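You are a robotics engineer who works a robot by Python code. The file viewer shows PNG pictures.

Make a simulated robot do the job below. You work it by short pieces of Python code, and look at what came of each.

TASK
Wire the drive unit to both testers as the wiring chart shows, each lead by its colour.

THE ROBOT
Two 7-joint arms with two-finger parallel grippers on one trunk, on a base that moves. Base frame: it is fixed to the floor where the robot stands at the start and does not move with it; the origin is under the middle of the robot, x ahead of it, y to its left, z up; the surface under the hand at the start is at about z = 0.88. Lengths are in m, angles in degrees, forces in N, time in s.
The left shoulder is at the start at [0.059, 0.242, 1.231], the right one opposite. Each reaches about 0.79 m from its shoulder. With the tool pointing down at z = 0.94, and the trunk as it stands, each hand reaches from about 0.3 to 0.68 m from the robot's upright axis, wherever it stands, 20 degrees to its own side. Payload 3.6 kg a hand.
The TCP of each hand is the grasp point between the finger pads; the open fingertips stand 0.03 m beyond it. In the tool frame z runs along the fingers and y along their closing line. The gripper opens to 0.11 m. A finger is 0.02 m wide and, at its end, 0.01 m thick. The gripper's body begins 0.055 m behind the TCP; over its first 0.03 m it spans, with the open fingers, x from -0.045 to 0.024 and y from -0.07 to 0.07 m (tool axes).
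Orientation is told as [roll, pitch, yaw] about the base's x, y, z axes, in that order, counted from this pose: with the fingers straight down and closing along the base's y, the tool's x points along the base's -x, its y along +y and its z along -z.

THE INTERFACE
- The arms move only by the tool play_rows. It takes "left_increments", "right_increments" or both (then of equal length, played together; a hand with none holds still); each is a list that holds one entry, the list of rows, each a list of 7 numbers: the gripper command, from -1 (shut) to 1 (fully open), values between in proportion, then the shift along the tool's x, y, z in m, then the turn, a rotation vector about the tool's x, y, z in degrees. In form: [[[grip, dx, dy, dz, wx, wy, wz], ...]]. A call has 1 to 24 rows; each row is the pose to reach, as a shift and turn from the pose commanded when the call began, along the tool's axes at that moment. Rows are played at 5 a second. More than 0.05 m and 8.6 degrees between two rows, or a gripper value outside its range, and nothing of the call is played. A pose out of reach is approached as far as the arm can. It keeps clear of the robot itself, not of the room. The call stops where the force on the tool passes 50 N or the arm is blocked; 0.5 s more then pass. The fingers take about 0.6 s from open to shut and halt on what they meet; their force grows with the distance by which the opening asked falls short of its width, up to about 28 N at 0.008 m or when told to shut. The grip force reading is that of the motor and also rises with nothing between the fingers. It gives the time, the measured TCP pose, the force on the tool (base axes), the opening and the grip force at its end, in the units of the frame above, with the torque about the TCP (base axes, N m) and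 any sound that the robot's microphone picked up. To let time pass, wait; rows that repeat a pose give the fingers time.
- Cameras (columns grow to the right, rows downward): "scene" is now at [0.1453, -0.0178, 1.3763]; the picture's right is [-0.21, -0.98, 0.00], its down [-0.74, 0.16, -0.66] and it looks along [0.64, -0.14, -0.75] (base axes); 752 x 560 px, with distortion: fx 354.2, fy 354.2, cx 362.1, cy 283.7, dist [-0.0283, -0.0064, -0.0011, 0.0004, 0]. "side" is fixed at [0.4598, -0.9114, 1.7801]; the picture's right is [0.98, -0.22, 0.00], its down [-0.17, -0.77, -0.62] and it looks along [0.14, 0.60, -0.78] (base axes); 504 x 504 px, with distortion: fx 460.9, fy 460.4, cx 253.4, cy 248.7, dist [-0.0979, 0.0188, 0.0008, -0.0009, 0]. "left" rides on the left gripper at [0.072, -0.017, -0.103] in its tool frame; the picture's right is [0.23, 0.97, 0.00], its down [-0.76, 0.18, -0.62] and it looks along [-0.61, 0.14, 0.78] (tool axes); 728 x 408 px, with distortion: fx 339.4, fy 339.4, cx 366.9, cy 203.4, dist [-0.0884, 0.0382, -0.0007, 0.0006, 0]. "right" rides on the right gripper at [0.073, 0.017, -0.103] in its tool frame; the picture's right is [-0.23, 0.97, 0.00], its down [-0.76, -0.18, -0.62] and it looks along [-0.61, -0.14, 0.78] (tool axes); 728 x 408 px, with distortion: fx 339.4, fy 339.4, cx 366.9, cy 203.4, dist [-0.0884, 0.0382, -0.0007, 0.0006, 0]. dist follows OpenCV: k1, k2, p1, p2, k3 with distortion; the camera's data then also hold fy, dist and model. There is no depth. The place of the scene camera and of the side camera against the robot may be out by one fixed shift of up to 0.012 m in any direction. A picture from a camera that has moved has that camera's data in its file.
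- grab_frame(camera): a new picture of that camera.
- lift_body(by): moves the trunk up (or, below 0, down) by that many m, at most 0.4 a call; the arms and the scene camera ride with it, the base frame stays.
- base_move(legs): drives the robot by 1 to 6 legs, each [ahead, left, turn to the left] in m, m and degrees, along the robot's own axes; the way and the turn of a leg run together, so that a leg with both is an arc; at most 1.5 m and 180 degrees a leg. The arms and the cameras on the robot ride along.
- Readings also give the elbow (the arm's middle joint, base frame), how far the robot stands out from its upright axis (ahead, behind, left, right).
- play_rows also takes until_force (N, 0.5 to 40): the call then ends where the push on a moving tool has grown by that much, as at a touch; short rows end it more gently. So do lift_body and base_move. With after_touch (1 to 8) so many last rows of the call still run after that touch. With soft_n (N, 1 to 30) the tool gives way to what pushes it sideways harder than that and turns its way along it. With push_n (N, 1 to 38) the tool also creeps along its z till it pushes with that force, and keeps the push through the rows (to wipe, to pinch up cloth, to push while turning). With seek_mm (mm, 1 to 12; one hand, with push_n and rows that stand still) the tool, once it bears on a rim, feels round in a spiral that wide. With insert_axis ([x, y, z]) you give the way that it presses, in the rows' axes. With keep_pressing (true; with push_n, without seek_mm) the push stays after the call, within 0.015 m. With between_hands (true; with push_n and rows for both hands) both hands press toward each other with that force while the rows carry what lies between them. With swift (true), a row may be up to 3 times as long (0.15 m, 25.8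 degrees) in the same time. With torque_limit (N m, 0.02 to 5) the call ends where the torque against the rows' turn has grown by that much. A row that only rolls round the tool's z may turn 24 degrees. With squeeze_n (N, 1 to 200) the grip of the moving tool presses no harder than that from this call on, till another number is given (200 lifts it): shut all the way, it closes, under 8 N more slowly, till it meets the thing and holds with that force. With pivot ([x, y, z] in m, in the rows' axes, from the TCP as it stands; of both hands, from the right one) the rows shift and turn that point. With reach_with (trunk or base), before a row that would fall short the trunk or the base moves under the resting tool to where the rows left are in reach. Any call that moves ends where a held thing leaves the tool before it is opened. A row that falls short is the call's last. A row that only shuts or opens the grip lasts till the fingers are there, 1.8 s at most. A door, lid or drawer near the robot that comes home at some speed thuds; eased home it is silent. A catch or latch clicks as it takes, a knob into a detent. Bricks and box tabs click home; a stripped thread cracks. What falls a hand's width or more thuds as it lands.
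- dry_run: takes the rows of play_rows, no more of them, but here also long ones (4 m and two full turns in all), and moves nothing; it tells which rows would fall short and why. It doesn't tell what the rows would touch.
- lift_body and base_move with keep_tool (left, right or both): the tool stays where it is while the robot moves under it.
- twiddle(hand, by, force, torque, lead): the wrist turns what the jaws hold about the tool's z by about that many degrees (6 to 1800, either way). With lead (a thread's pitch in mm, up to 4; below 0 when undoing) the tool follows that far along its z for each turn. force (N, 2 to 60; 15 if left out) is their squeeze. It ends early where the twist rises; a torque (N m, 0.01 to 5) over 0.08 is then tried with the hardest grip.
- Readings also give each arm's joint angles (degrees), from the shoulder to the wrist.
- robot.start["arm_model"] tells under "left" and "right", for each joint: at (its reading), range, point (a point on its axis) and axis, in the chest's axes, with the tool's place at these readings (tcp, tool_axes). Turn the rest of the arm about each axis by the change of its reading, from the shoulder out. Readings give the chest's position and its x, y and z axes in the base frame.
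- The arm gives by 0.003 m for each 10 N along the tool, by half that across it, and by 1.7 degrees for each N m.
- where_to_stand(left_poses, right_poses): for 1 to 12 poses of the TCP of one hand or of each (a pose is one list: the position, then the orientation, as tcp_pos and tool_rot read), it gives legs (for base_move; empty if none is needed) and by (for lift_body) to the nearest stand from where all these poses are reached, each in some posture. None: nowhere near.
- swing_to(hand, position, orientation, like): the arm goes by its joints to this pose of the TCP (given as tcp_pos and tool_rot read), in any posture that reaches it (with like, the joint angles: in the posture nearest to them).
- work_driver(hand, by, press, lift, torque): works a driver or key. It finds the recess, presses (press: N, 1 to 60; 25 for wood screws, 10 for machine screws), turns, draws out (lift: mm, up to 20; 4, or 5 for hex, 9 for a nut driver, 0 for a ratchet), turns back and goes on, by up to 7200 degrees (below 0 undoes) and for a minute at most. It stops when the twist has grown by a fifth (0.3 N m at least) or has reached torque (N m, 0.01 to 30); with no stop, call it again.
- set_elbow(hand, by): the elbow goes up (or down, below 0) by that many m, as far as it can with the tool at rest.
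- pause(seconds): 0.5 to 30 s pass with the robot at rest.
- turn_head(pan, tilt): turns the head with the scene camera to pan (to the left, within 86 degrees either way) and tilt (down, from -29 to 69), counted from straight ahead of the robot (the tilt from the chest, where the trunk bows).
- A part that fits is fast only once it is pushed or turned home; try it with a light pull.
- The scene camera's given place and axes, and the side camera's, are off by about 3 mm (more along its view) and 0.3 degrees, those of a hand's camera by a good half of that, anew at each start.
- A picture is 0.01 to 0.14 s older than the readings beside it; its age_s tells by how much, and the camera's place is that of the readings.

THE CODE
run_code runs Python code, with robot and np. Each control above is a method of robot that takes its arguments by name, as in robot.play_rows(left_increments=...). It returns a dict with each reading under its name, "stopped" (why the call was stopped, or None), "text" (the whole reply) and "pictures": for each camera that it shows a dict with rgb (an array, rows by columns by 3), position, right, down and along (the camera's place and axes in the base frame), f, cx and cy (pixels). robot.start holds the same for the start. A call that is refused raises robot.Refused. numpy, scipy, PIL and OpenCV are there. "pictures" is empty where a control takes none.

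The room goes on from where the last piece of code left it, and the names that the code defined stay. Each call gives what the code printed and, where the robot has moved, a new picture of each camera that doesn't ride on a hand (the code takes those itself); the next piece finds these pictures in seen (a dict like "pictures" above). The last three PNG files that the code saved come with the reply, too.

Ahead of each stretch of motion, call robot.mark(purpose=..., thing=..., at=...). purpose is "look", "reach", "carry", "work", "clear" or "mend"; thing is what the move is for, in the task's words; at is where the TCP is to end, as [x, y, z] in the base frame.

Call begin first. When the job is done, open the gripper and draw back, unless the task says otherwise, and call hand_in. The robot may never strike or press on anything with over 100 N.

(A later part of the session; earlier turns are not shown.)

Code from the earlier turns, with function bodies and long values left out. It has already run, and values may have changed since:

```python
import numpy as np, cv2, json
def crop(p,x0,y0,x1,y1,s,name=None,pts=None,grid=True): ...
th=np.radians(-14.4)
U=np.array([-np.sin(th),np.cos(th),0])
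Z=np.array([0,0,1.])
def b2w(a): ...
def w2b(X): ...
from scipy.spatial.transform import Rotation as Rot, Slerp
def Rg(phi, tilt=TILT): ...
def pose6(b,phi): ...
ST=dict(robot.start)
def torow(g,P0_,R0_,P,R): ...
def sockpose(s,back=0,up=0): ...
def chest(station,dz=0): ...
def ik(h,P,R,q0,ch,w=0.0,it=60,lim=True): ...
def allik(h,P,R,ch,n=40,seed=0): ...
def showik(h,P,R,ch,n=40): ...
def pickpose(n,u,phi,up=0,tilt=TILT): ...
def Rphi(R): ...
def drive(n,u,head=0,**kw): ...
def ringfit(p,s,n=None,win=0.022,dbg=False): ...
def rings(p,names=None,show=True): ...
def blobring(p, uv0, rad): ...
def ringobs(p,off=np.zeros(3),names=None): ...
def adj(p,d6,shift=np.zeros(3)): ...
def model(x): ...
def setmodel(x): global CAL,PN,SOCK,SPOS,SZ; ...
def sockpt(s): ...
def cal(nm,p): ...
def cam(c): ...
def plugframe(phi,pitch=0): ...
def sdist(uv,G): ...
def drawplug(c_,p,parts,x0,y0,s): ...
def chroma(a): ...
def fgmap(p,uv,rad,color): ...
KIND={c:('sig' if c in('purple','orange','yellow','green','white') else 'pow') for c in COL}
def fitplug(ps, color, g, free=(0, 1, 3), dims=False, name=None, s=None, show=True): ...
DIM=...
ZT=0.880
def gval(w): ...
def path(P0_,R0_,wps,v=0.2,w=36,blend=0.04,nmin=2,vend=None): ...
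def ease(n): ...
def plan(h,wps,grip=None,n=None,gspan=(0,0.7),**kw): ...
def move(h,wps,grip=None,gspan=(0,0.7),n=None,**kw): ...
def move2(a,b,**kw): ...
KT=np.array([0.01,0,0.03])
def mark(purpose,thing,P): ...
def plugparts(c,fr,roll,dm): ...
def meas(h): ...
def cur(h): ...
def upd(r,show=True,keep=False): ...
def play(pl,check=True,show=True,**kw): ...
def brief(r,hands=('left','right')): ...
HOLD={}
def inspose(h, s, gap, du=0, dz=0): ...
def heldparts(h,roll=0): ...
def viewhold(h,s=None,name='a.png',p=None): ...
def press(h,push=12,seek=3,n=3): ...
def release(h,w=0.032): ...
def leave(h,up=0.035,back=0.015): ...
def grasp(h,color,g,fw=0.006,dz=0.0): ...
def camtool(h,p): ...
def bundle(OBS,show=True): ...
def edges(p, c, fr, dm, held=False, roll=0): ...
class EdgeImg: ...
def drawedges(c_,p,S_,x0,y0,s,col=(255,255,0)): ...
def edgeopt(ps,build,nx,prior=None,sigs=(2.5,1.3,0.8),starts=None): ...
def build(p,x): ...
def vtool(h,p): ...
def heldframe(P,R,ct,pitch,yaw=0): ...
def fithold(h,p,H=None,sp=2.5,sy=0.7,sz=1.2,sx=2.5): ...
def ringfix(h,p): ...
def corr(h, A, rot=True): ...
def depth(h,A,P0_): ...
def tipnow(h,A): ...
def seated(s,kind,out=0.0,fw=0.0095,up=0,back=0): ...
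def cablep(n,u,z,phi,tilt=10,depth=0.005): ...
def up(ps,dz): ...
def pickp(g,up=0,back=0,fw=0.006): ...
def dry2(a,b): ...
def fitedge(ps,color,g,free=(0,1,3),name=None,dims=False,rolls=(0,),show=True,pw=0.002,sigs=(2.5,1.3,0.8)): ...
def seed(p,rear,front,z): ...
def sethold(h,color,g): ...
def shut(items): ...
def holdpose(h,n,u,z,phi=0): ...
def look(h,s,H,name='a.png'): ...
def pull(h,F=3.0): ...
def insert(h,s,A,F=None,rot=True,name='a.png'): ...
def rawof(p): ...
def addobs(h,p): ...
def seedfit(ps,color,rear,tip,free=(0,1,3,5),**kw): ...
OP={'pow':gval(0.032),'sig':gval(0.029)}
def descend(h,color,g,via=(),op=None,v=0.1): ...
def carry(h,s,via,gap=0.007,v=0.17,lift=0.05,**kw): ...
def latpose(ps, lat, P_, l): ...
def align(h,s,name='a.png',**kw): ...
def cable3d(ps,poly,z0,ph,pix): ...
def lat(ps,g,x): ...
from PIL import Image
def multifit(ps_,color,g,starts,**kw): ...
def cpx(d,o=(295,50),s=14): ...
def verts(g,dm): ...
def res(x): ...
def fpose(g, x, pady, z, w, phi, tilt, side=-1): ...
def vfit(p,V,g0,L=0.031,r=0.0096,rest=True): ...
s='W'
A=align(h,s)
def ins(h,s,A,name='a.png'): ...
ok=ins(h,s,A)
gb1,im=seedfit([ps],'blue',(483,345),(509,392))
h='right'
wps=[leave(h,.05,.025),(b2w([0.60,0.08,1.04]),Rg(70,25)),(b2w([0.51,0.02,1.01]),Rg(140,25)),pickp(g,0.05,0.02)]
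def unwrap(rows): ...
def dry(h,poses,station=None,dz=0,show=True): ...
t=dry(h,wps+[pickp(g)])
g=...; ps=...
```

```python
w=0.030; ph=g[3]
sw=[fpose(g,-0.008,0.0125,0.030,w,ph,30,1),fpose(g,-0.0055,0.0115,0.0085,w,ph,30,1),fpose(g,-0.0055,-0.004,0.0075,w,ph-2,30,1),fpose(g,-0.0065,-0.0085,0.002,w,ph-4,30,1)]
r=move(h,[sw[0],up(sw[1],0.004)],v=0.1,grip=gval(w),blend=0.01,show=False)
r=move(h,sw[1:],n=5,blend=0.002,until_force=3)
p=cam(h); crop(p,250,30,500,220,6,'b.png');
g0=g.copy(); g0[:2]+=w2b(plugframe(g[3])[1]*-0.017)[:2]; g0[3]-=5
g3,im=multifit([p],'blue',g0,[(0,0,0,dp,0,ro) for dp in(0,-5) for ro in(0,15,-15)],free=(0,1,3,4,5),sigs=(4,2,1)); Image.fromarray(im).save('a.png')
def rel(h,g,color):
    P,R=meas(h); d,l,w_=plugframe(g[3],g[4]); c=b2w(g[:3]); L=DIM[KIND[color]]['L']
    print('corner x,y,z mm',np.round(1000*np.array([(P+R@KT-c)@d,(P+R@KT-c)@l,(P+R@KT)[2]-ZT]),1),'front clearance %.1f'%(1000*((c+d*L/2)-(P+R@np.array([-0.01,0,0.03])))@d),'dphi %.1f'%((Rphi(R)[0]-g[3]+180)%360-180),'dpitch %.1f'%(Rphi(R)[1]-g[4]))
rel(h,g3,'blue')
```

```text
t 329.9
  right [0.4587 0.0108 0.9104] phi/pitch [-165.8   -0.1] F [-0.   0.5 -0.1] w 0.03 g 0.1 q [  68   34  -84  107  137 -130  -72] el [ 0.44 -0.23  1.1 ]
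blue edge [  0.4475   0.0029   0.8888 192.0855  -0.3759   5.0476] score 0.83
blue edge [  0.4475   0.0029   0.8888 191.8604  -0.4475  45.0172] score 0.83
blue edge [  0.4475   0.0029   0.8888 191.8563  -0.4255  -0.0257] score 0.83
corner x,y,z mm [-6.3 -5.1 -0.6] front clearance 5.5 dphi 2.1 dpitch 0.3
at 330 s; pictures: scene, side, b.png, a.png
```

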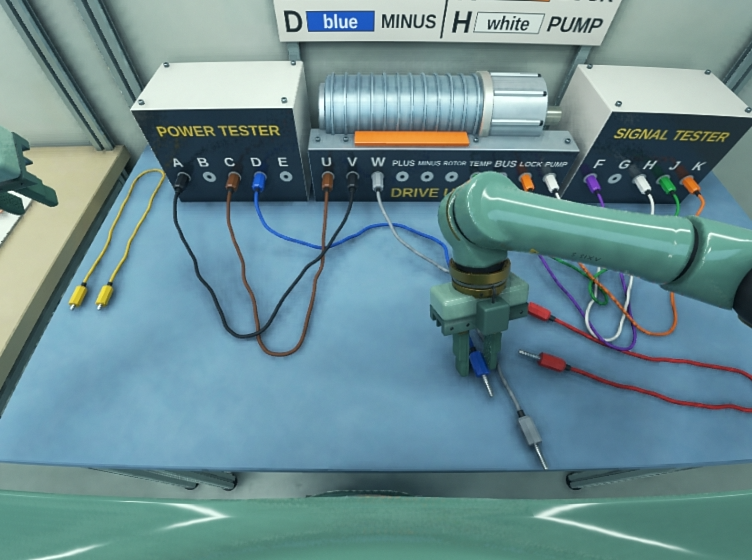

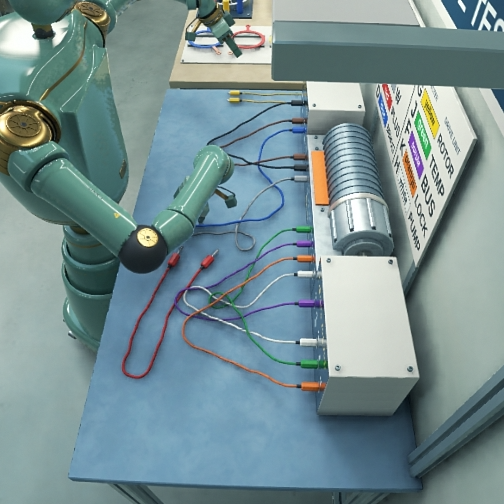

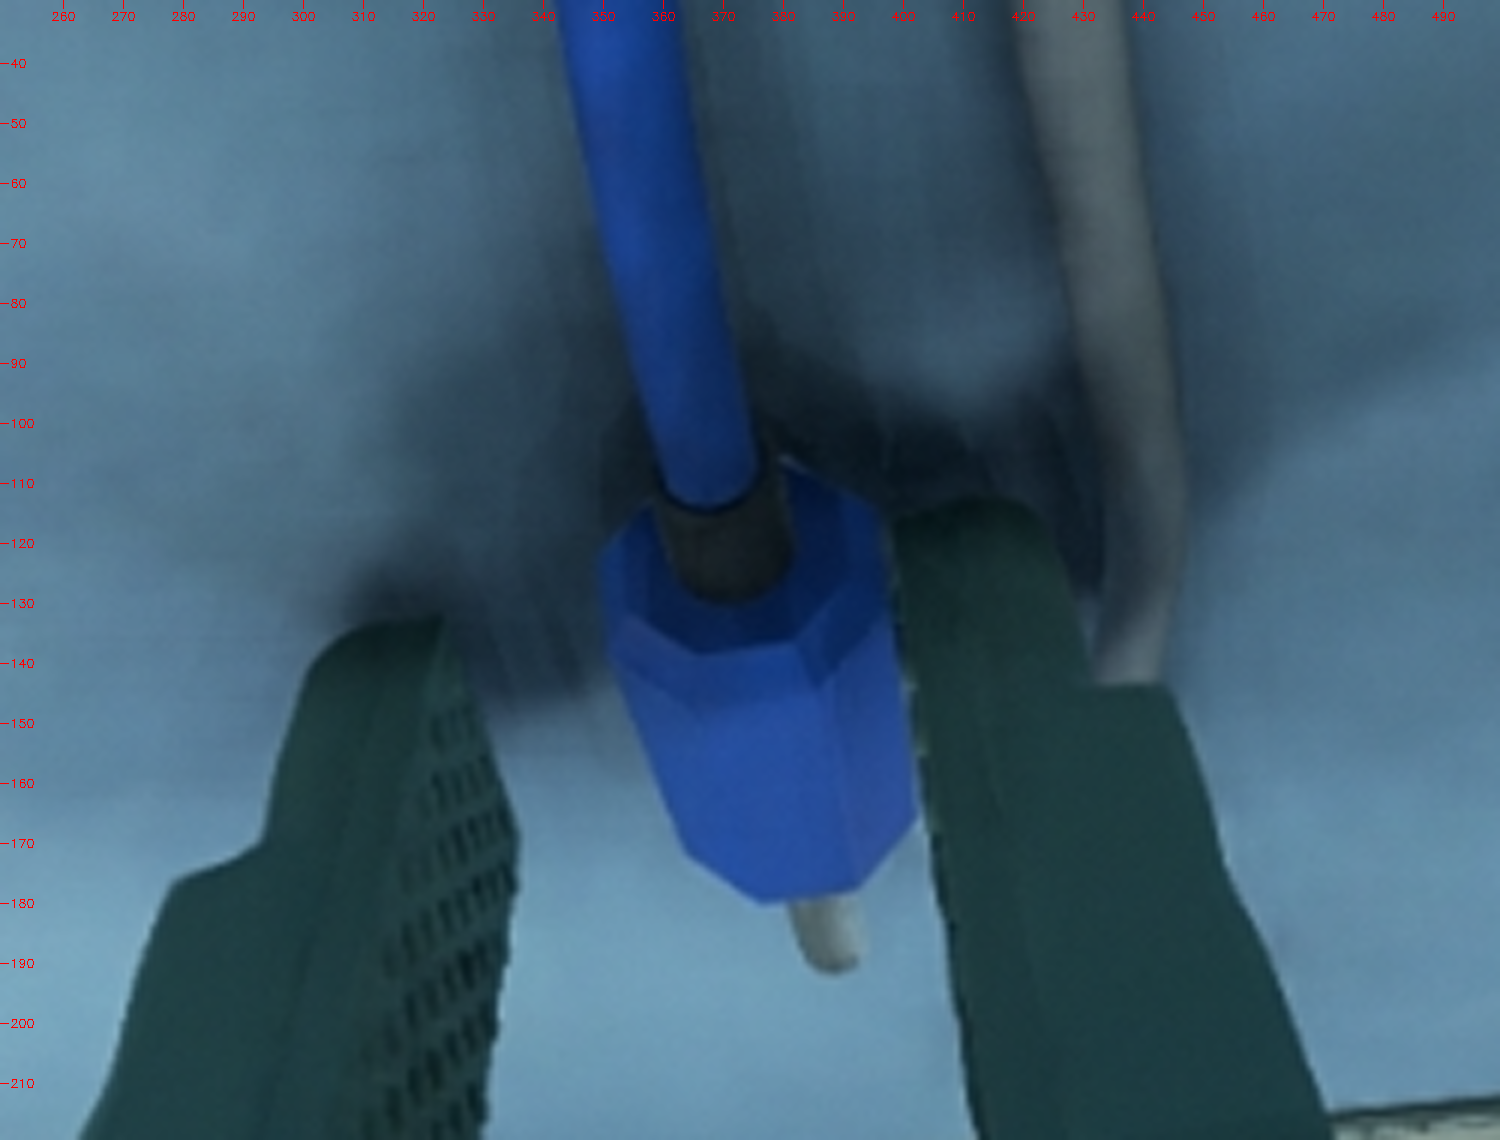

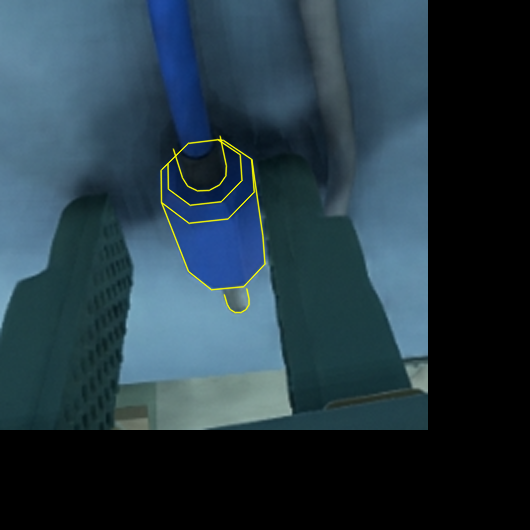

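```python
shut([(h,'blue',g3)])
s='MINUS'; P,R=cur(h); tg=inspose(h,s,0.008); mark('carry','blue lead to MINUS',tg[0])
wps=[(P+Z*0.04+U*0.01,R),holdpose(h,0.455,0.075,0.98,135),holdpose(h,0.53,0.11,1.01,70),holdpose(h,0.625,0.07,0.995,18),inspose(h,s,0.035,dz=0.012),tg]
r=move(h,wps,v=0.17,w=40,blend=0.04)
A=align(h,s)
ps=cam('scene'); crop(ps,230,170,700,480,3,'b.png');
```

```text
t 331.1
  right [0.4588 0.0098 0.9124] phi/pitch [-165.8   -0.1] F [ 0.8 -0.1  1.7] w 0.0171 g 28.1 q [  68   34  -84  107  138 -130  -72] el [ 0.44 -0.23  1.1 ]
right hold fwd/up 0.0127 -0.0236
t 337.6
  right [0.7076 0.0504 0.9658] phi/pitch [0.3 0.4] F [ 0.9 -0.5  0. ] w 0.017 g 28.1 q [ 78  28 -83  94  73 -93  97] el [ 0.47 -0.2   1.14]
rings ['PLUS'] shift [-0.6 -0.1 -1.5] res 0.03
held: fwd 0.0070 up -0.0233 lat -0.0001 pitch 0.6 yaw 0.3 score 0.89
socket - tip [gap,u,z] mm [ 8.8 -0.1 -0.6] plug yaw/pitch [0.6 0.9]
at 338 s; pictures: scene, side, a.png, b.png
```

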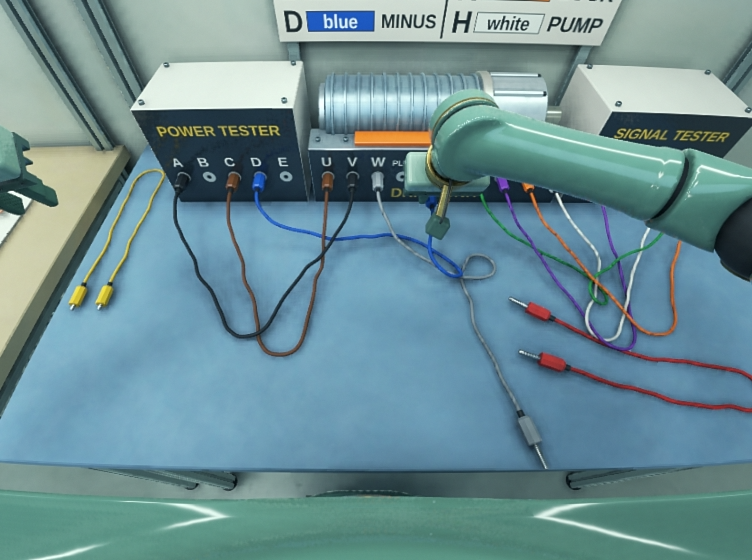

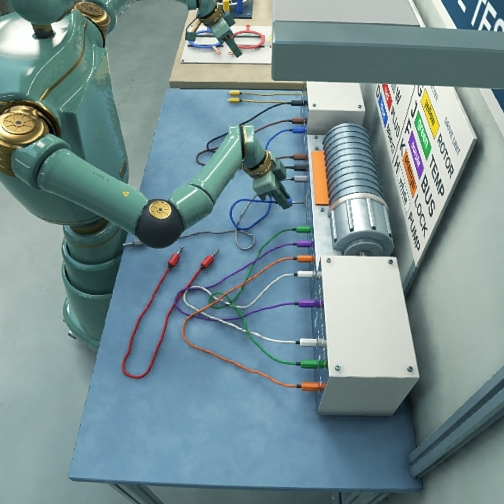

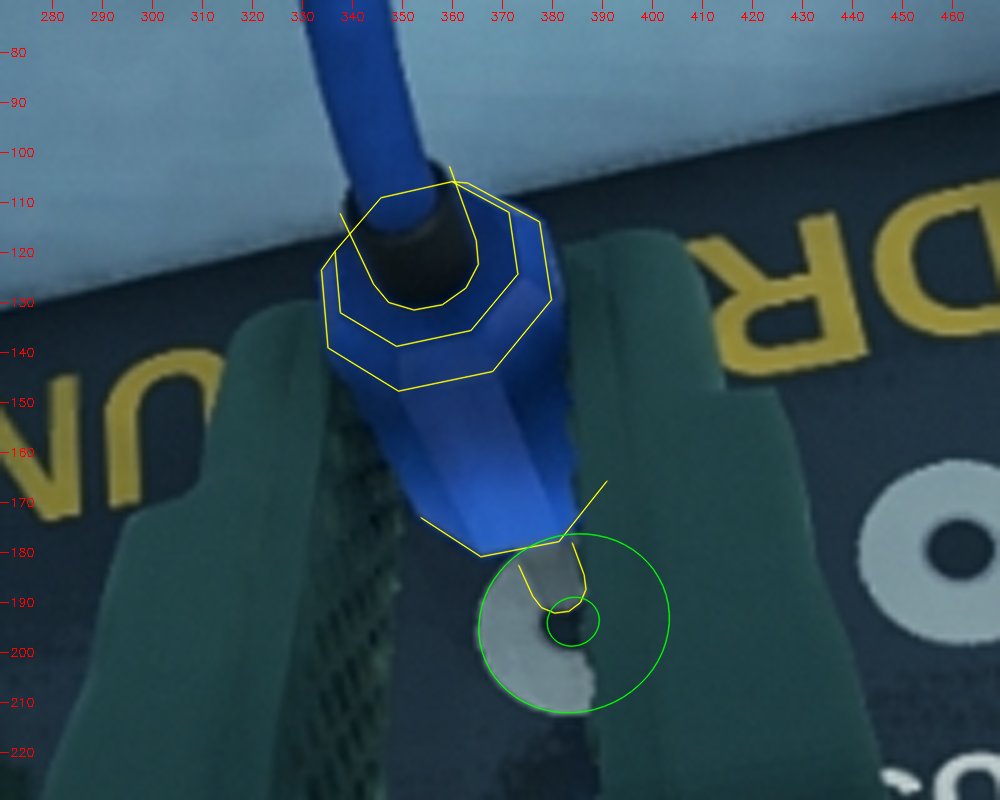

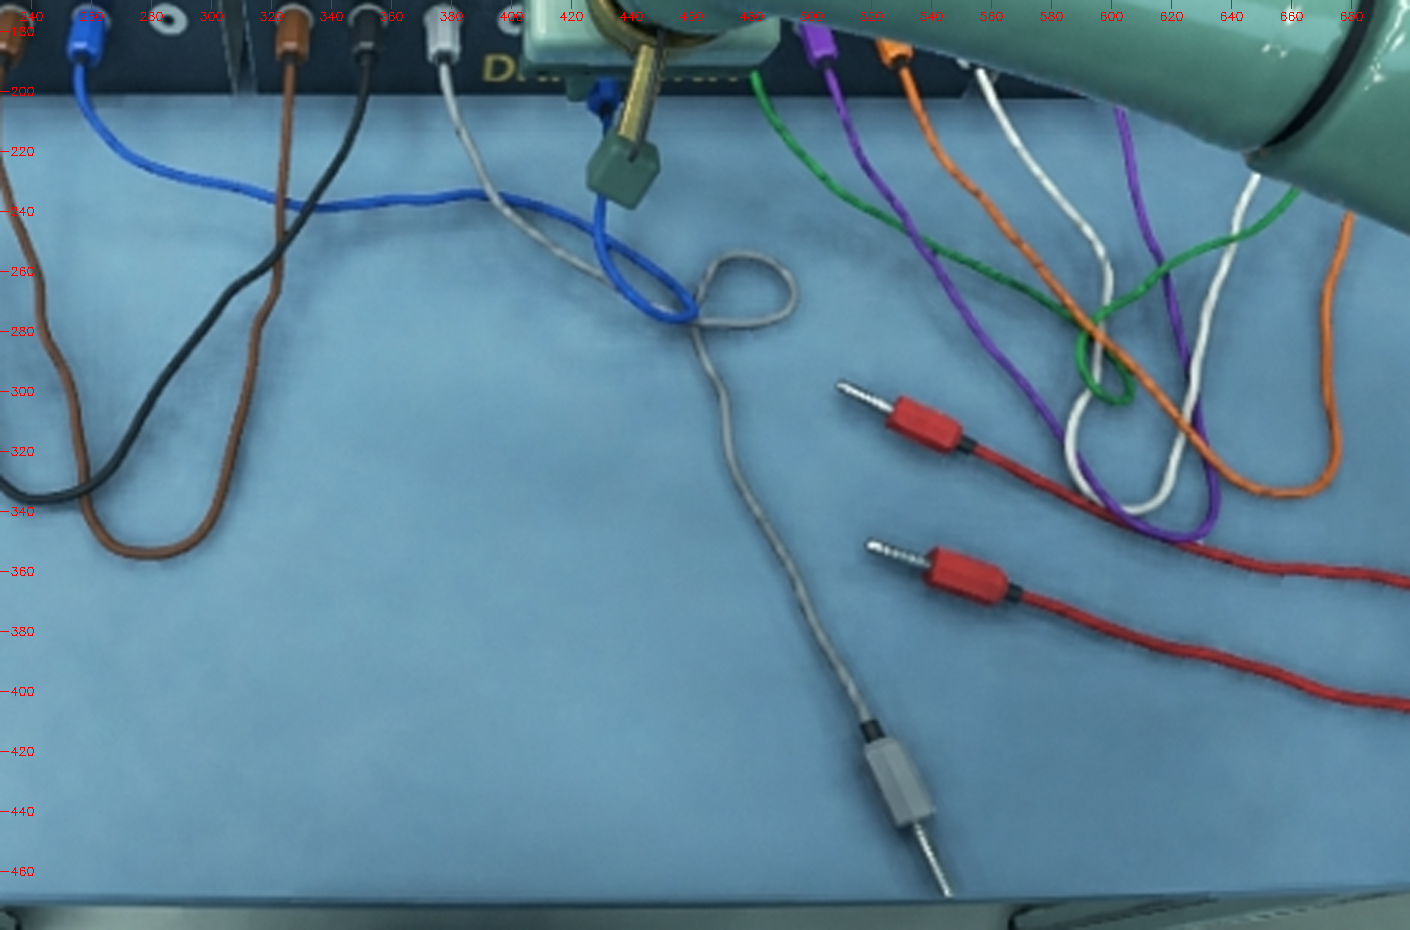

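```python
A['e']=A['e']+np.array([0,-0.0003,0.0002])
_pull0=pull
def pull(h,F=4.0): return _pull0(h,F)
ok=ins(h,s,A); print(ok)
ps=cam('scene'); gg1,im=seedfit([ps],'grey',(519,410),(546,468),name='b.png'); gg1[3]%=360
```

```text
t 342.5
  right [0.7498 0.0512 0.9648] phi/pitch [ 0.2 -0.6] F [-8.  -2.1  0.5] w 0.017 g 27.9 q [ 79  23 -81  82  74 -88  87] el [ 0.48 -0.18  1.14]
  > heard: snap
  > stopped in row 20 (right hand): the force on the tool changed by as much as was asked; the commanded pose now lies on the row's line, as far along as the tool got
depth 33.0 mm
pull: moved 0.2 mm F [ 3.6  1.7 -1.9] []
rings ['PLUS'] shift [0.3 1.  0.8] res 0.02
OK
True
seed [   0.3625   -0.0459    0.8888 -166.0465    0.        0.    ]
grey edge [   0.3633   -0.0473    0.8888 -166.1032    0.       25.0261] score 0.91
at 343 s; pictures: scene, side, a.png, b.png
```

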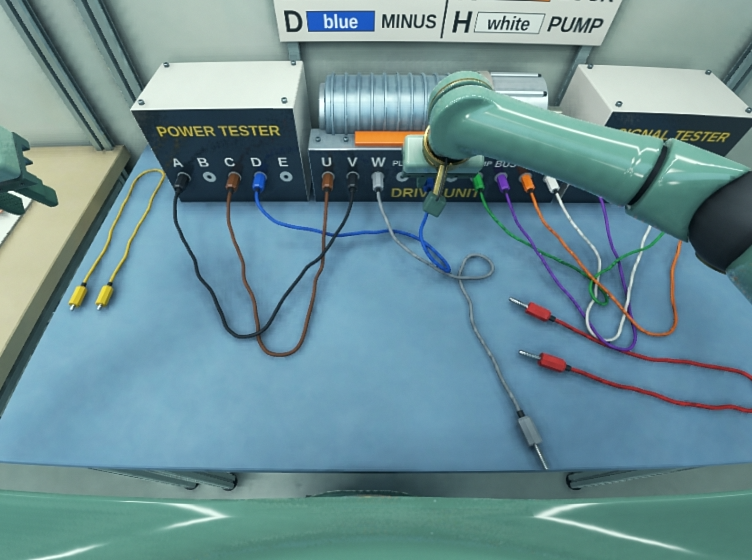

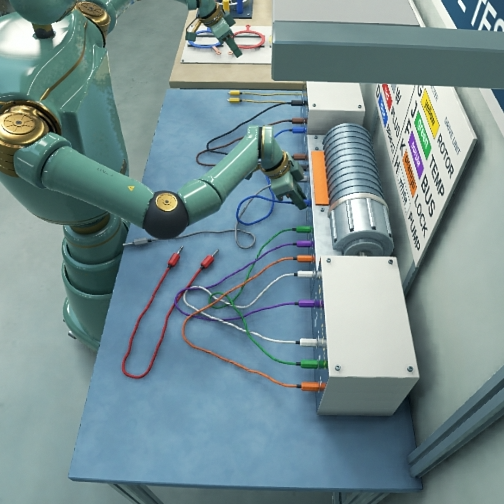

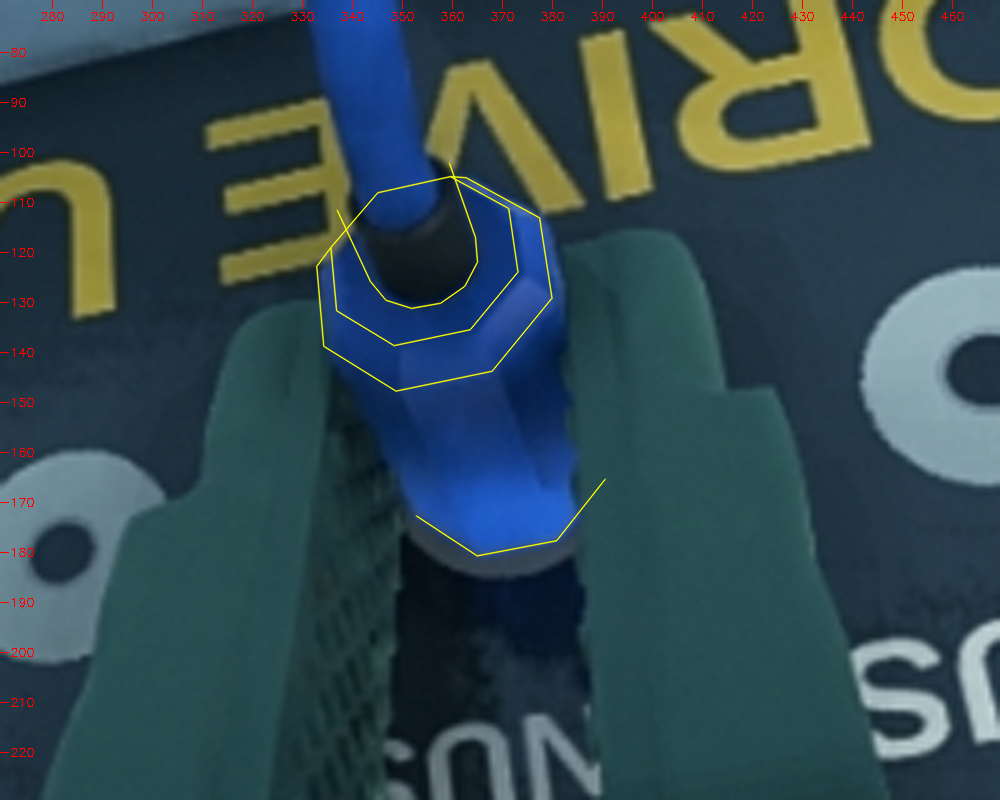

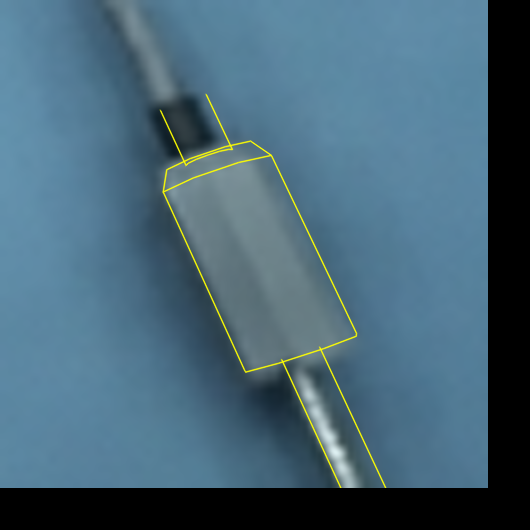

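```python
gr1,im1=seedfit([ps],'red',(555,319),(509,297))
gr2,im2=seedfit([ps],'red',(570,368),(519,351))
gy1,im3=seedfit([ps],'yellow',(109,282),(98,309))
gy2,im4=seedfit([ps],'yellow',(83,282),(71,309))
Image.fromarray(np.vstack([np.hstack([im1,im2]),np.hstack([im3,im4])])).save('a.png')
for ub in (0.30,0.33,0.36):
    st_=(0.135,ub); print('--',ub)
    print('E  ',dry('right',[seated('E','gry',out=0.06,up=0.03),seated('E','gry',out=0.04),seated('E','gry',out=-0.003)],station=st_,show=False)[:150])
    print('B  ',dry('right',[(b2w([0.55,0.35,1.05]),Rg(30)),seated('B','pow',out=0.06,up=0.03),seated('B','pow',out=0.04),seated('B','pow',out=-0.003)],station=st_,show=False)[:150])
    print('r1 ',dry('right',[pickp(gr1,0.05,0.02),pickp(gr1)],station=st_,show=False)[:150])
    g=gy1.copy()
    print('y1 ',dry('left',[(b2w([0.56,0.6,1.08]),Rg(-50,20)),(b2w([0.57,0.6,1.05]),Rg(-120,25)),pickp(g,0.05,0.02),pickp(g)],station=st_,show=False)[:200])
```

```text
seed [ 0.5343 -0.1051  0.8888 57.6824  0.      0.    ]
red edge [ 0.5336 -0.104   0.8888 58.5876  0.     -0.4692] score 1.16 
seed [ 0.4521 -0.1033  0.8888 68.7622  0.      0.    ]
red edge [ 0.4515 -0.1026  0.8888 68.1042  0.      1.2758] score 1.07 
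seed [   0.5612    0.5761    0.8874 -176.857     0.        0.    ]
yellow edge [   0.5607    0.574     0.8874 -173.817     0.      -13.8451] score 1.18 
seed [   0.5606    0.6202    0.8874 -176.4809    0.        0.    ]
yellow edge [   0.5595    0.6178    0.8874 -173.8177    0.        9.3678] score 1.18 
-- 0.3
E   every row is in reach
B   right hand would fall short: row 4 (row 4: joint 2 at its end (1 is at the shoulder); short by 0.02 m and 0.0 degrees; the last pose is in reach with 
r1  every row is in reach
y1  every row is in reach
-- 0.33
E   every row is in reach
B   every row is in reach
r1  every row is in reach
y1  every row is in reach
-- 0.36
E   every row is in reach
B   every row is in reach
r1  every row is in reach
y1  every row is in reach
at 343 s; pictures: scene, side, a.png
```

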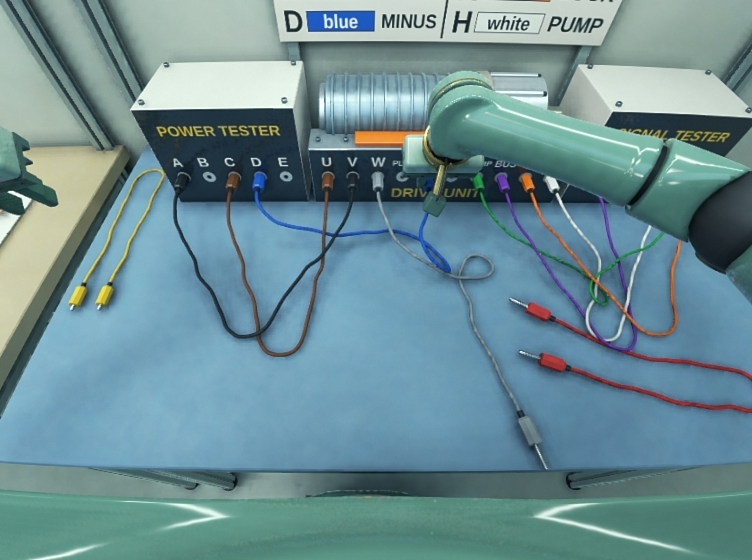

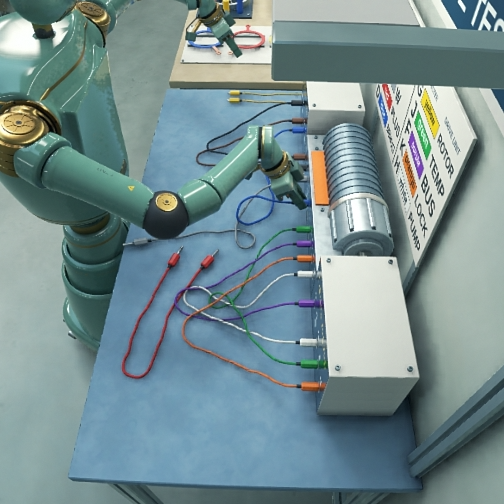

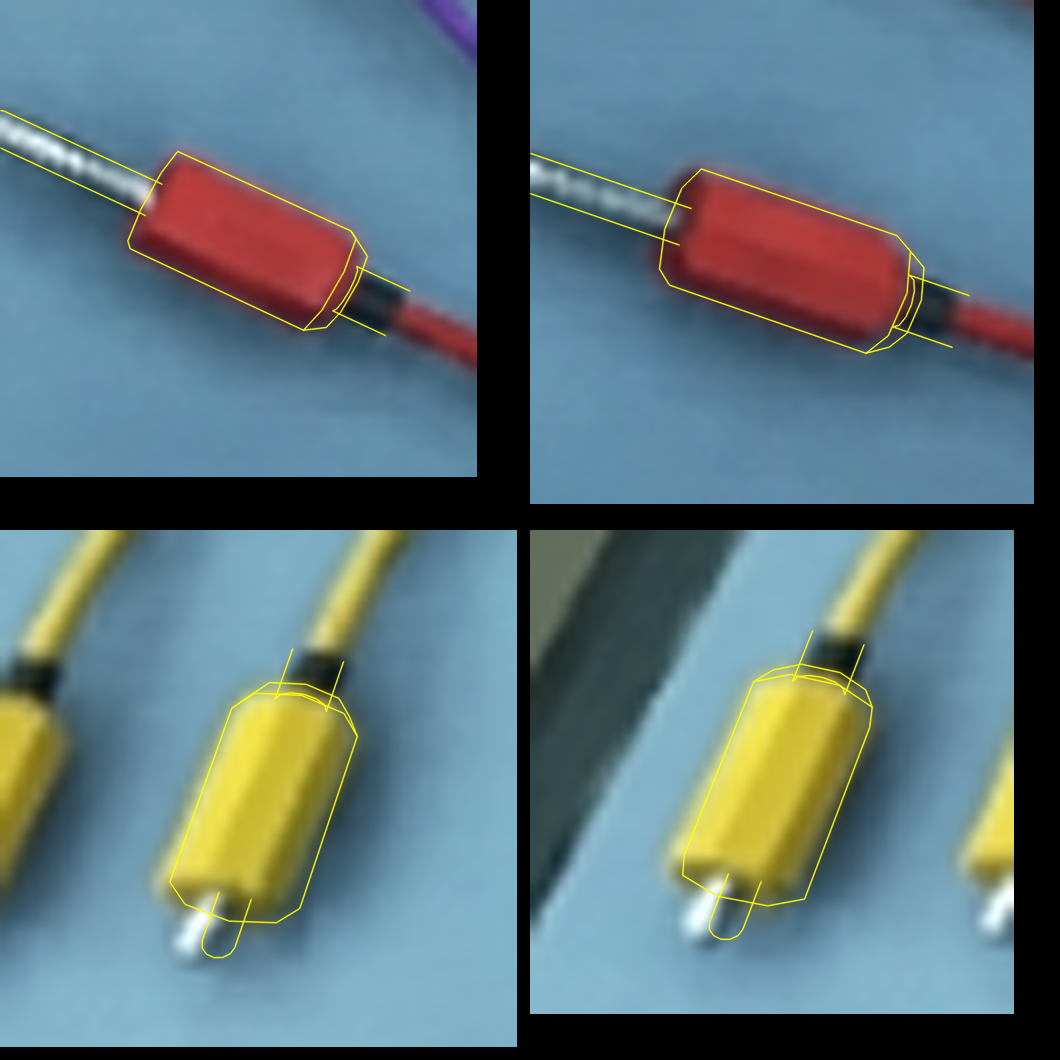

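```python
g=gg1.copy(); g[5]=0; h='right'
wps=[leave(h,.055,.02),(b2w([0.58,0.03,1.05]),Rg(70,25)),(b2w([0.46,-0.02,1.02]),Rg(140,25)),pickp(g,0.05,0.02)]
t=dry(h,wps+[pickp(g)])
if 'every' in t:
    mark('clear','blue lead',wps[0][0]); release(h,0.028); HOLD.pop(h,None)
    mark('reach','grey lead',pickp(g)[0])
    r=move(h,wps,v=0.22,w=41,grip=OP['pow'])
    p=cam(h); ps=cam('scene')
    g,im=multifit([p],'grey',g,[(dn,0,dz,0,pt,ro) for dn in(0,-0.003) for dz,pt in((0,0),(0.002,-7)) for ro in(0,20)],free=(0,1,3,4,5),sigs=(3,2,1)); Image.fromarray(im).save('a.png')
```

```text
every row is in reach
t 350.5
  right [ 0.3952 -0.0408  0.9595] phi/pitch [-166.    -0.4] F [-0.4 -0.5  0. ] w 0.0323 g 0.0 q [  69   48  -81  128  144 -132  -63] el [ 0.4  -0.29  1.12]
grey edge [  0.3638  -0.0445   0.8908 194.3869   0.6306  -1.5246] score 0.83
grey edge [  0.3614  -0.0447   0.8888 194.6665   1.5641  -1.0883] score 0.83
grey edge [  0.3638  -0.0445   0.8908 194.4021   0.6505  -1.6048] score 0.83
at 350 s; pictures: scene, side, a.png
```

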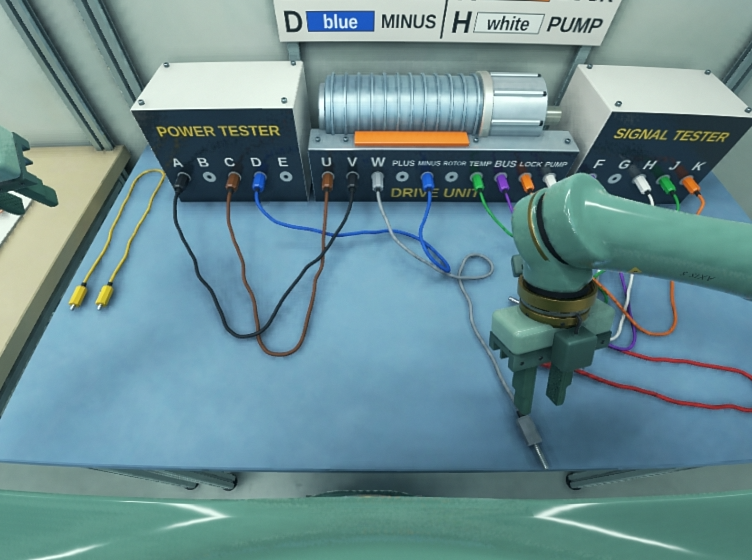

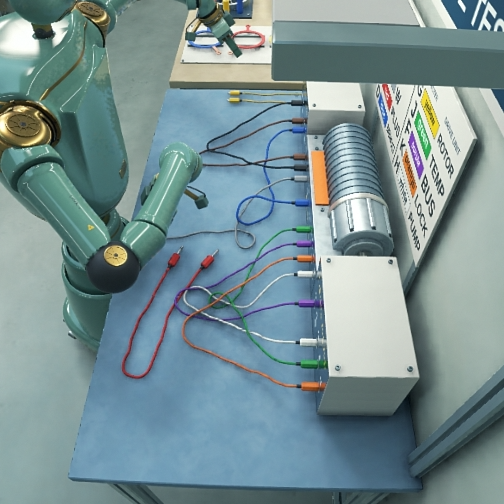

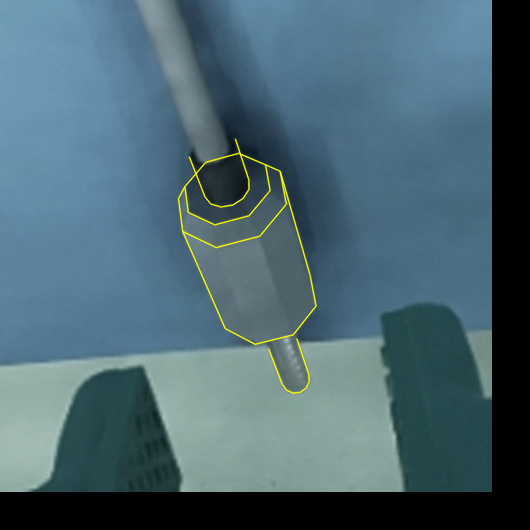

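```python
ps=cam('scene'); pd=cam('side'); crop(ps,560,150,720,215,8,'a.png'); crop(pd,270,215,350,400,6,'b.png');
```

```text
at 350 s; pictures: a.png, b.png
```

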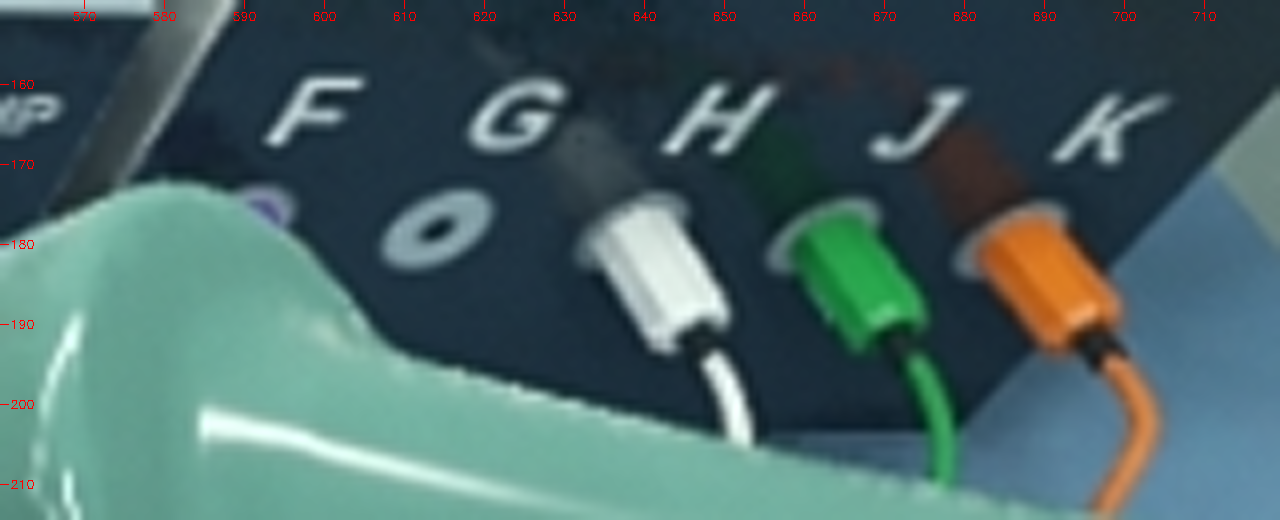

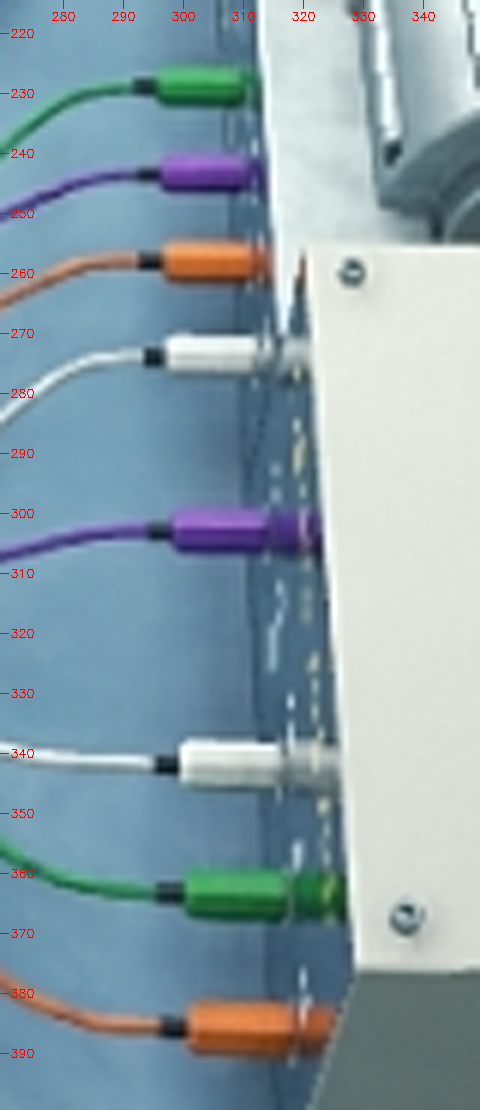

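```python
g=np.array([0.3614,-0.0447,0.8890,194.5,0,0])
r=move(h,[pickp(g,0.025,0.006,fw=0.007),pickp(g,0.006,fw=0.007)],v=0.1,blend=0.015,show=False)
r=move(h,[pickp(g,0.001,fw=0.007)],n=2,until_force=5,show=False)
p=cam(h); g3,im=multifit([p],'grey',g,[(0,0,0,0,0,ro) for ro in(0,15)],free=(0,1,3,5),sigs=(3,2,1)); Image.fromarray(im).save('a.png'); rel(h,g3,'grey')
shut([(h,'grey',g3)])
s='E'; P,R=cur(h); tg=inspose(h,s,0.008); mark('carry','grey lead to E',tg[0])
r=move(h,[(P+Z*0.04,R),holdpose(h,0.40,-0.02,0.97,150),holdpose(h,0.46,0.0,1.0,95)],v=0.17,w=41,blend=0.04)
r=drive(0.135,0.35); print(r['stopped']); brief(r)
ps=cam('scene'); crop(ps,0,0,752,560,2,'b.png');
```

```text
grey edge [  0.3617  -0.045    0.889  194.5885   0.       0.9439] score 0.76
grey edge [  0.3617  -0.045    0.889  194.6294   0.       0.8373] score 0.76
corner x,y,z mm [-8.  -0.7  1.9] front clearance 5.9 dphi -0.2 dpitch -0.2
t 354.1
  right [ 0.3754 -0.0407  0.9128] phi/pitch [-165.6   -0.2] F [ 0.5  0.5 -0.4] w 0.0169 g 27.8 q [  59   48  -80  127  133 -129  -67] el [ 0.38 -0.3   1.09]
right hold fwd/up 0.0144 -0.0237
t 357.4
  right [ 0.4617 -0.0151  1.0232] phi/pitch [95.3 -0.1] F [-0.1  1.1 -0.2] w 0.0169 g 27.6 q [ 65  67 -65 136 118 -83  -7] el [ 0.32 -0.36  1.16]
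t 359.5
  left [0.5583 0.7441 1.0968] phi/pitch [19.7  0.4] F [-0.9  0.5 -0.3] w 0.0279 g 0.1 q [  71   84  -56  131   98 -103   98] el [0.25 0.9  1.21]
  right [0.4598 0.1789 1.0226] phi/pitch [95.4 -0.1] F [-0.4 -0.6 -0.2] w 0.0169 g 28.1 q [ 65  67 -65 136 118 -83  -7] el [ 0.33 -0.17  1.16]
  base [0.1391 0.3497] 0.3
None
t 359.5
  left [0.5583 0.7441 1.0968] phi/pitch [19.7  0.4] F [-0.9  0.5 -0.3] w 0.0279 g 0.1 q [  71   84  -56  131   98 -103   98] el [0.25 0.9  1.21]
  right [0.4598 0.1789 1.0226] phi/pitch [95.4 -0.1] F [-0.4 -0.6 -0.2] w 0.0169 g 28.1 q [ 65  67 -65 136 118 -83  -7] el [ 0.33 -0.17  1.16]
at 359 s; pictures: scene, side, a.png, b.png
```

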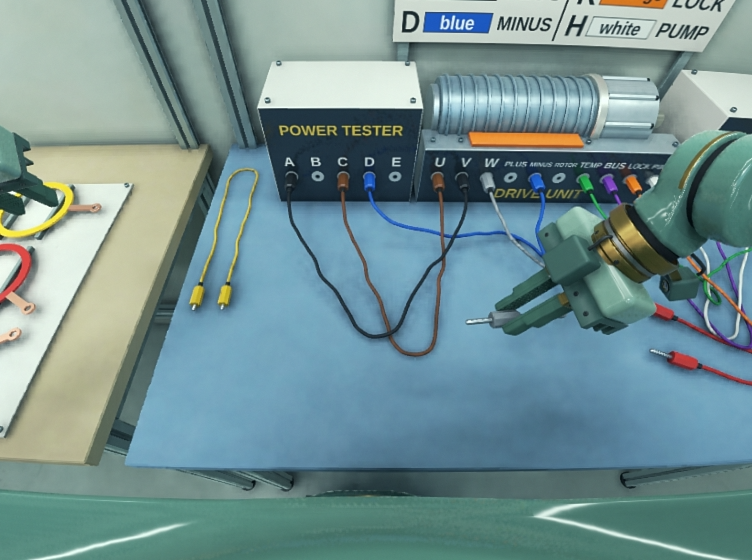

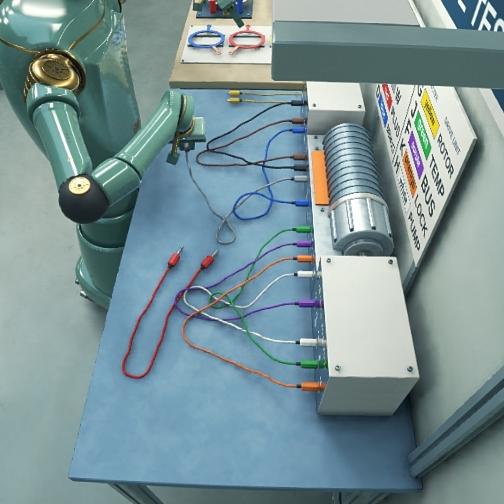

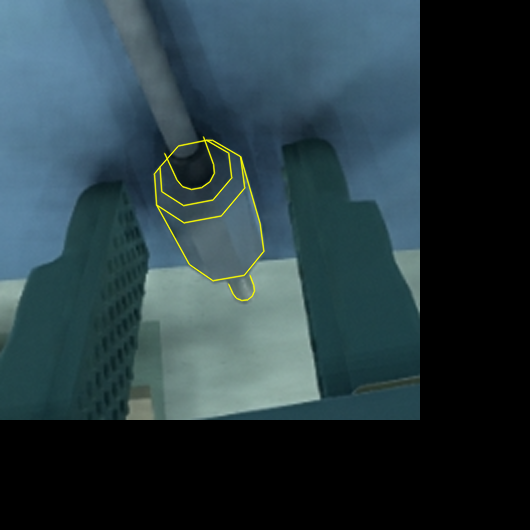

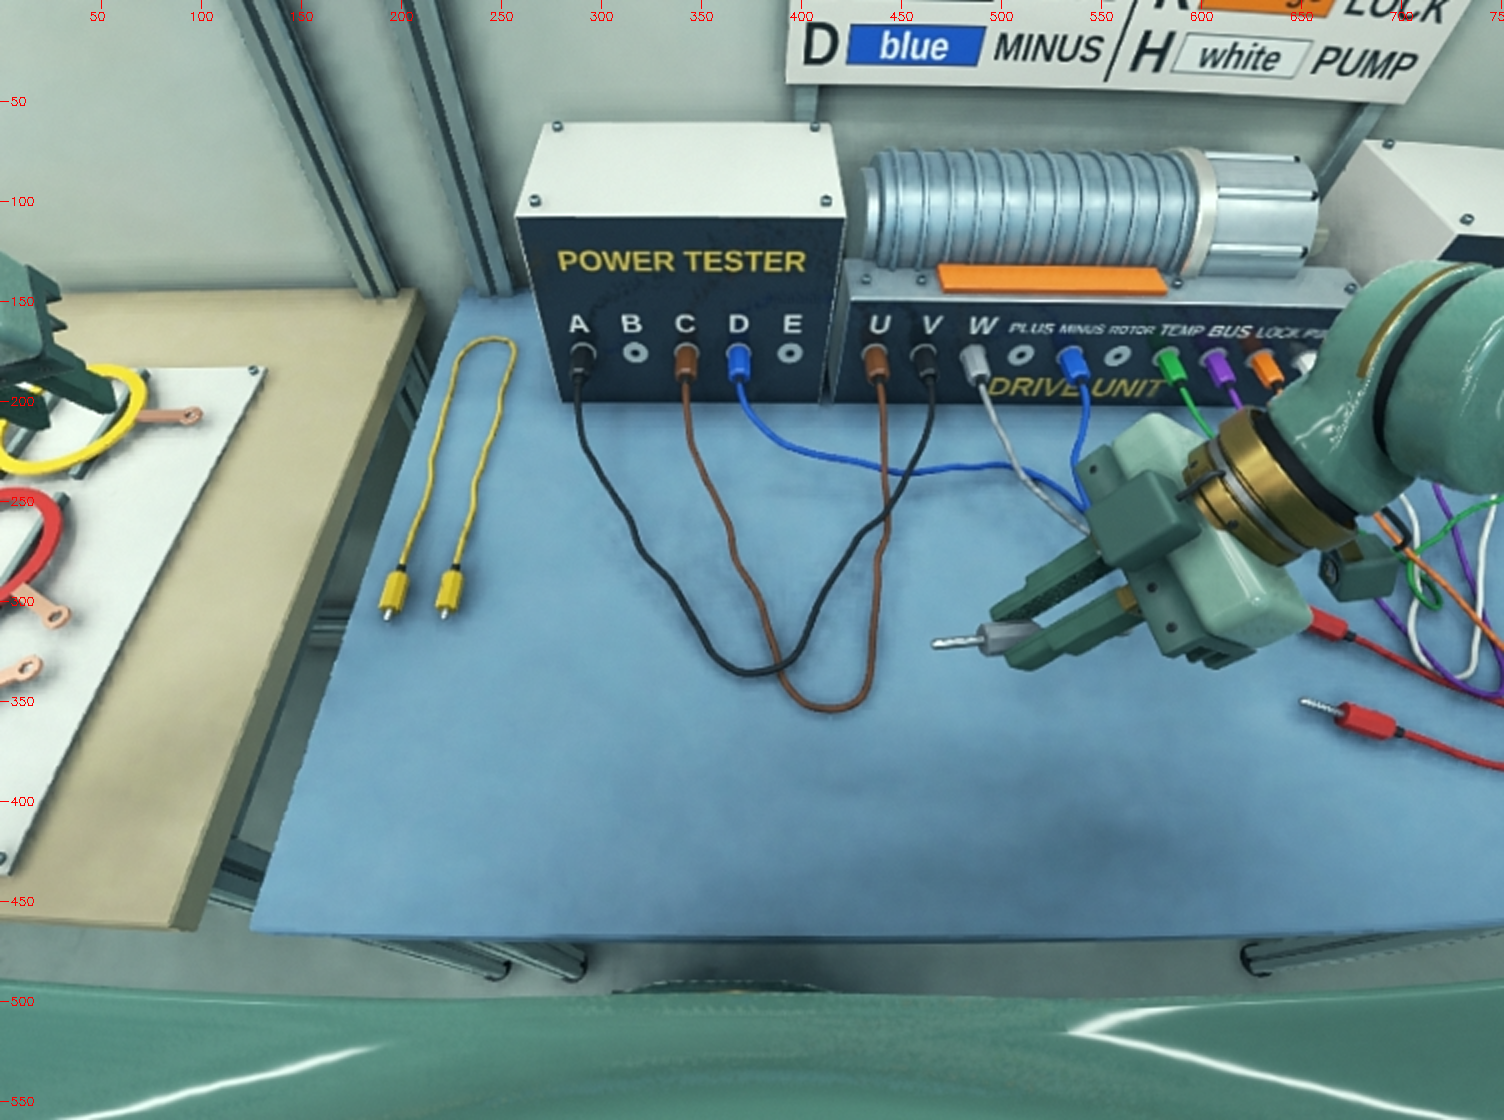

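```python
tg=inspose(h,s,0.010); mark('carry','grey lead to E',tg[0])
r=move(h,[holdpose(h,0.54,0.265,1.0,50),holdpose(h,0.63,0.297,0.985,12),inspose(h,s,0.035,dz=0.012),tg],v=0.17,w=40,blend=0.04)
A=align(h,s)
```

```text
t 362.8
  right [0.7086 0.3009 0.9646] phi/pitch [0.1 0.1] F [-0.7  0.6 -1. ] w 0.0171 g 28.0 q [ 75  17 -79  88  72 -99  99] el [0.48 0.04 1.12]
rings ['B'] shift [-0.  -0.  -0.2] res 0.00
held: fwd 0.0086 up -0.0216 lat 0.0002 pitch 1.4 yaw 0.3 score 0.94
socket - tip [gap,u,z] mm [ 9.7 -1.1 -2.1] plug yaw/pitch [0.6 1.5]
at 363 s; pictures: scene, side, a.png
```

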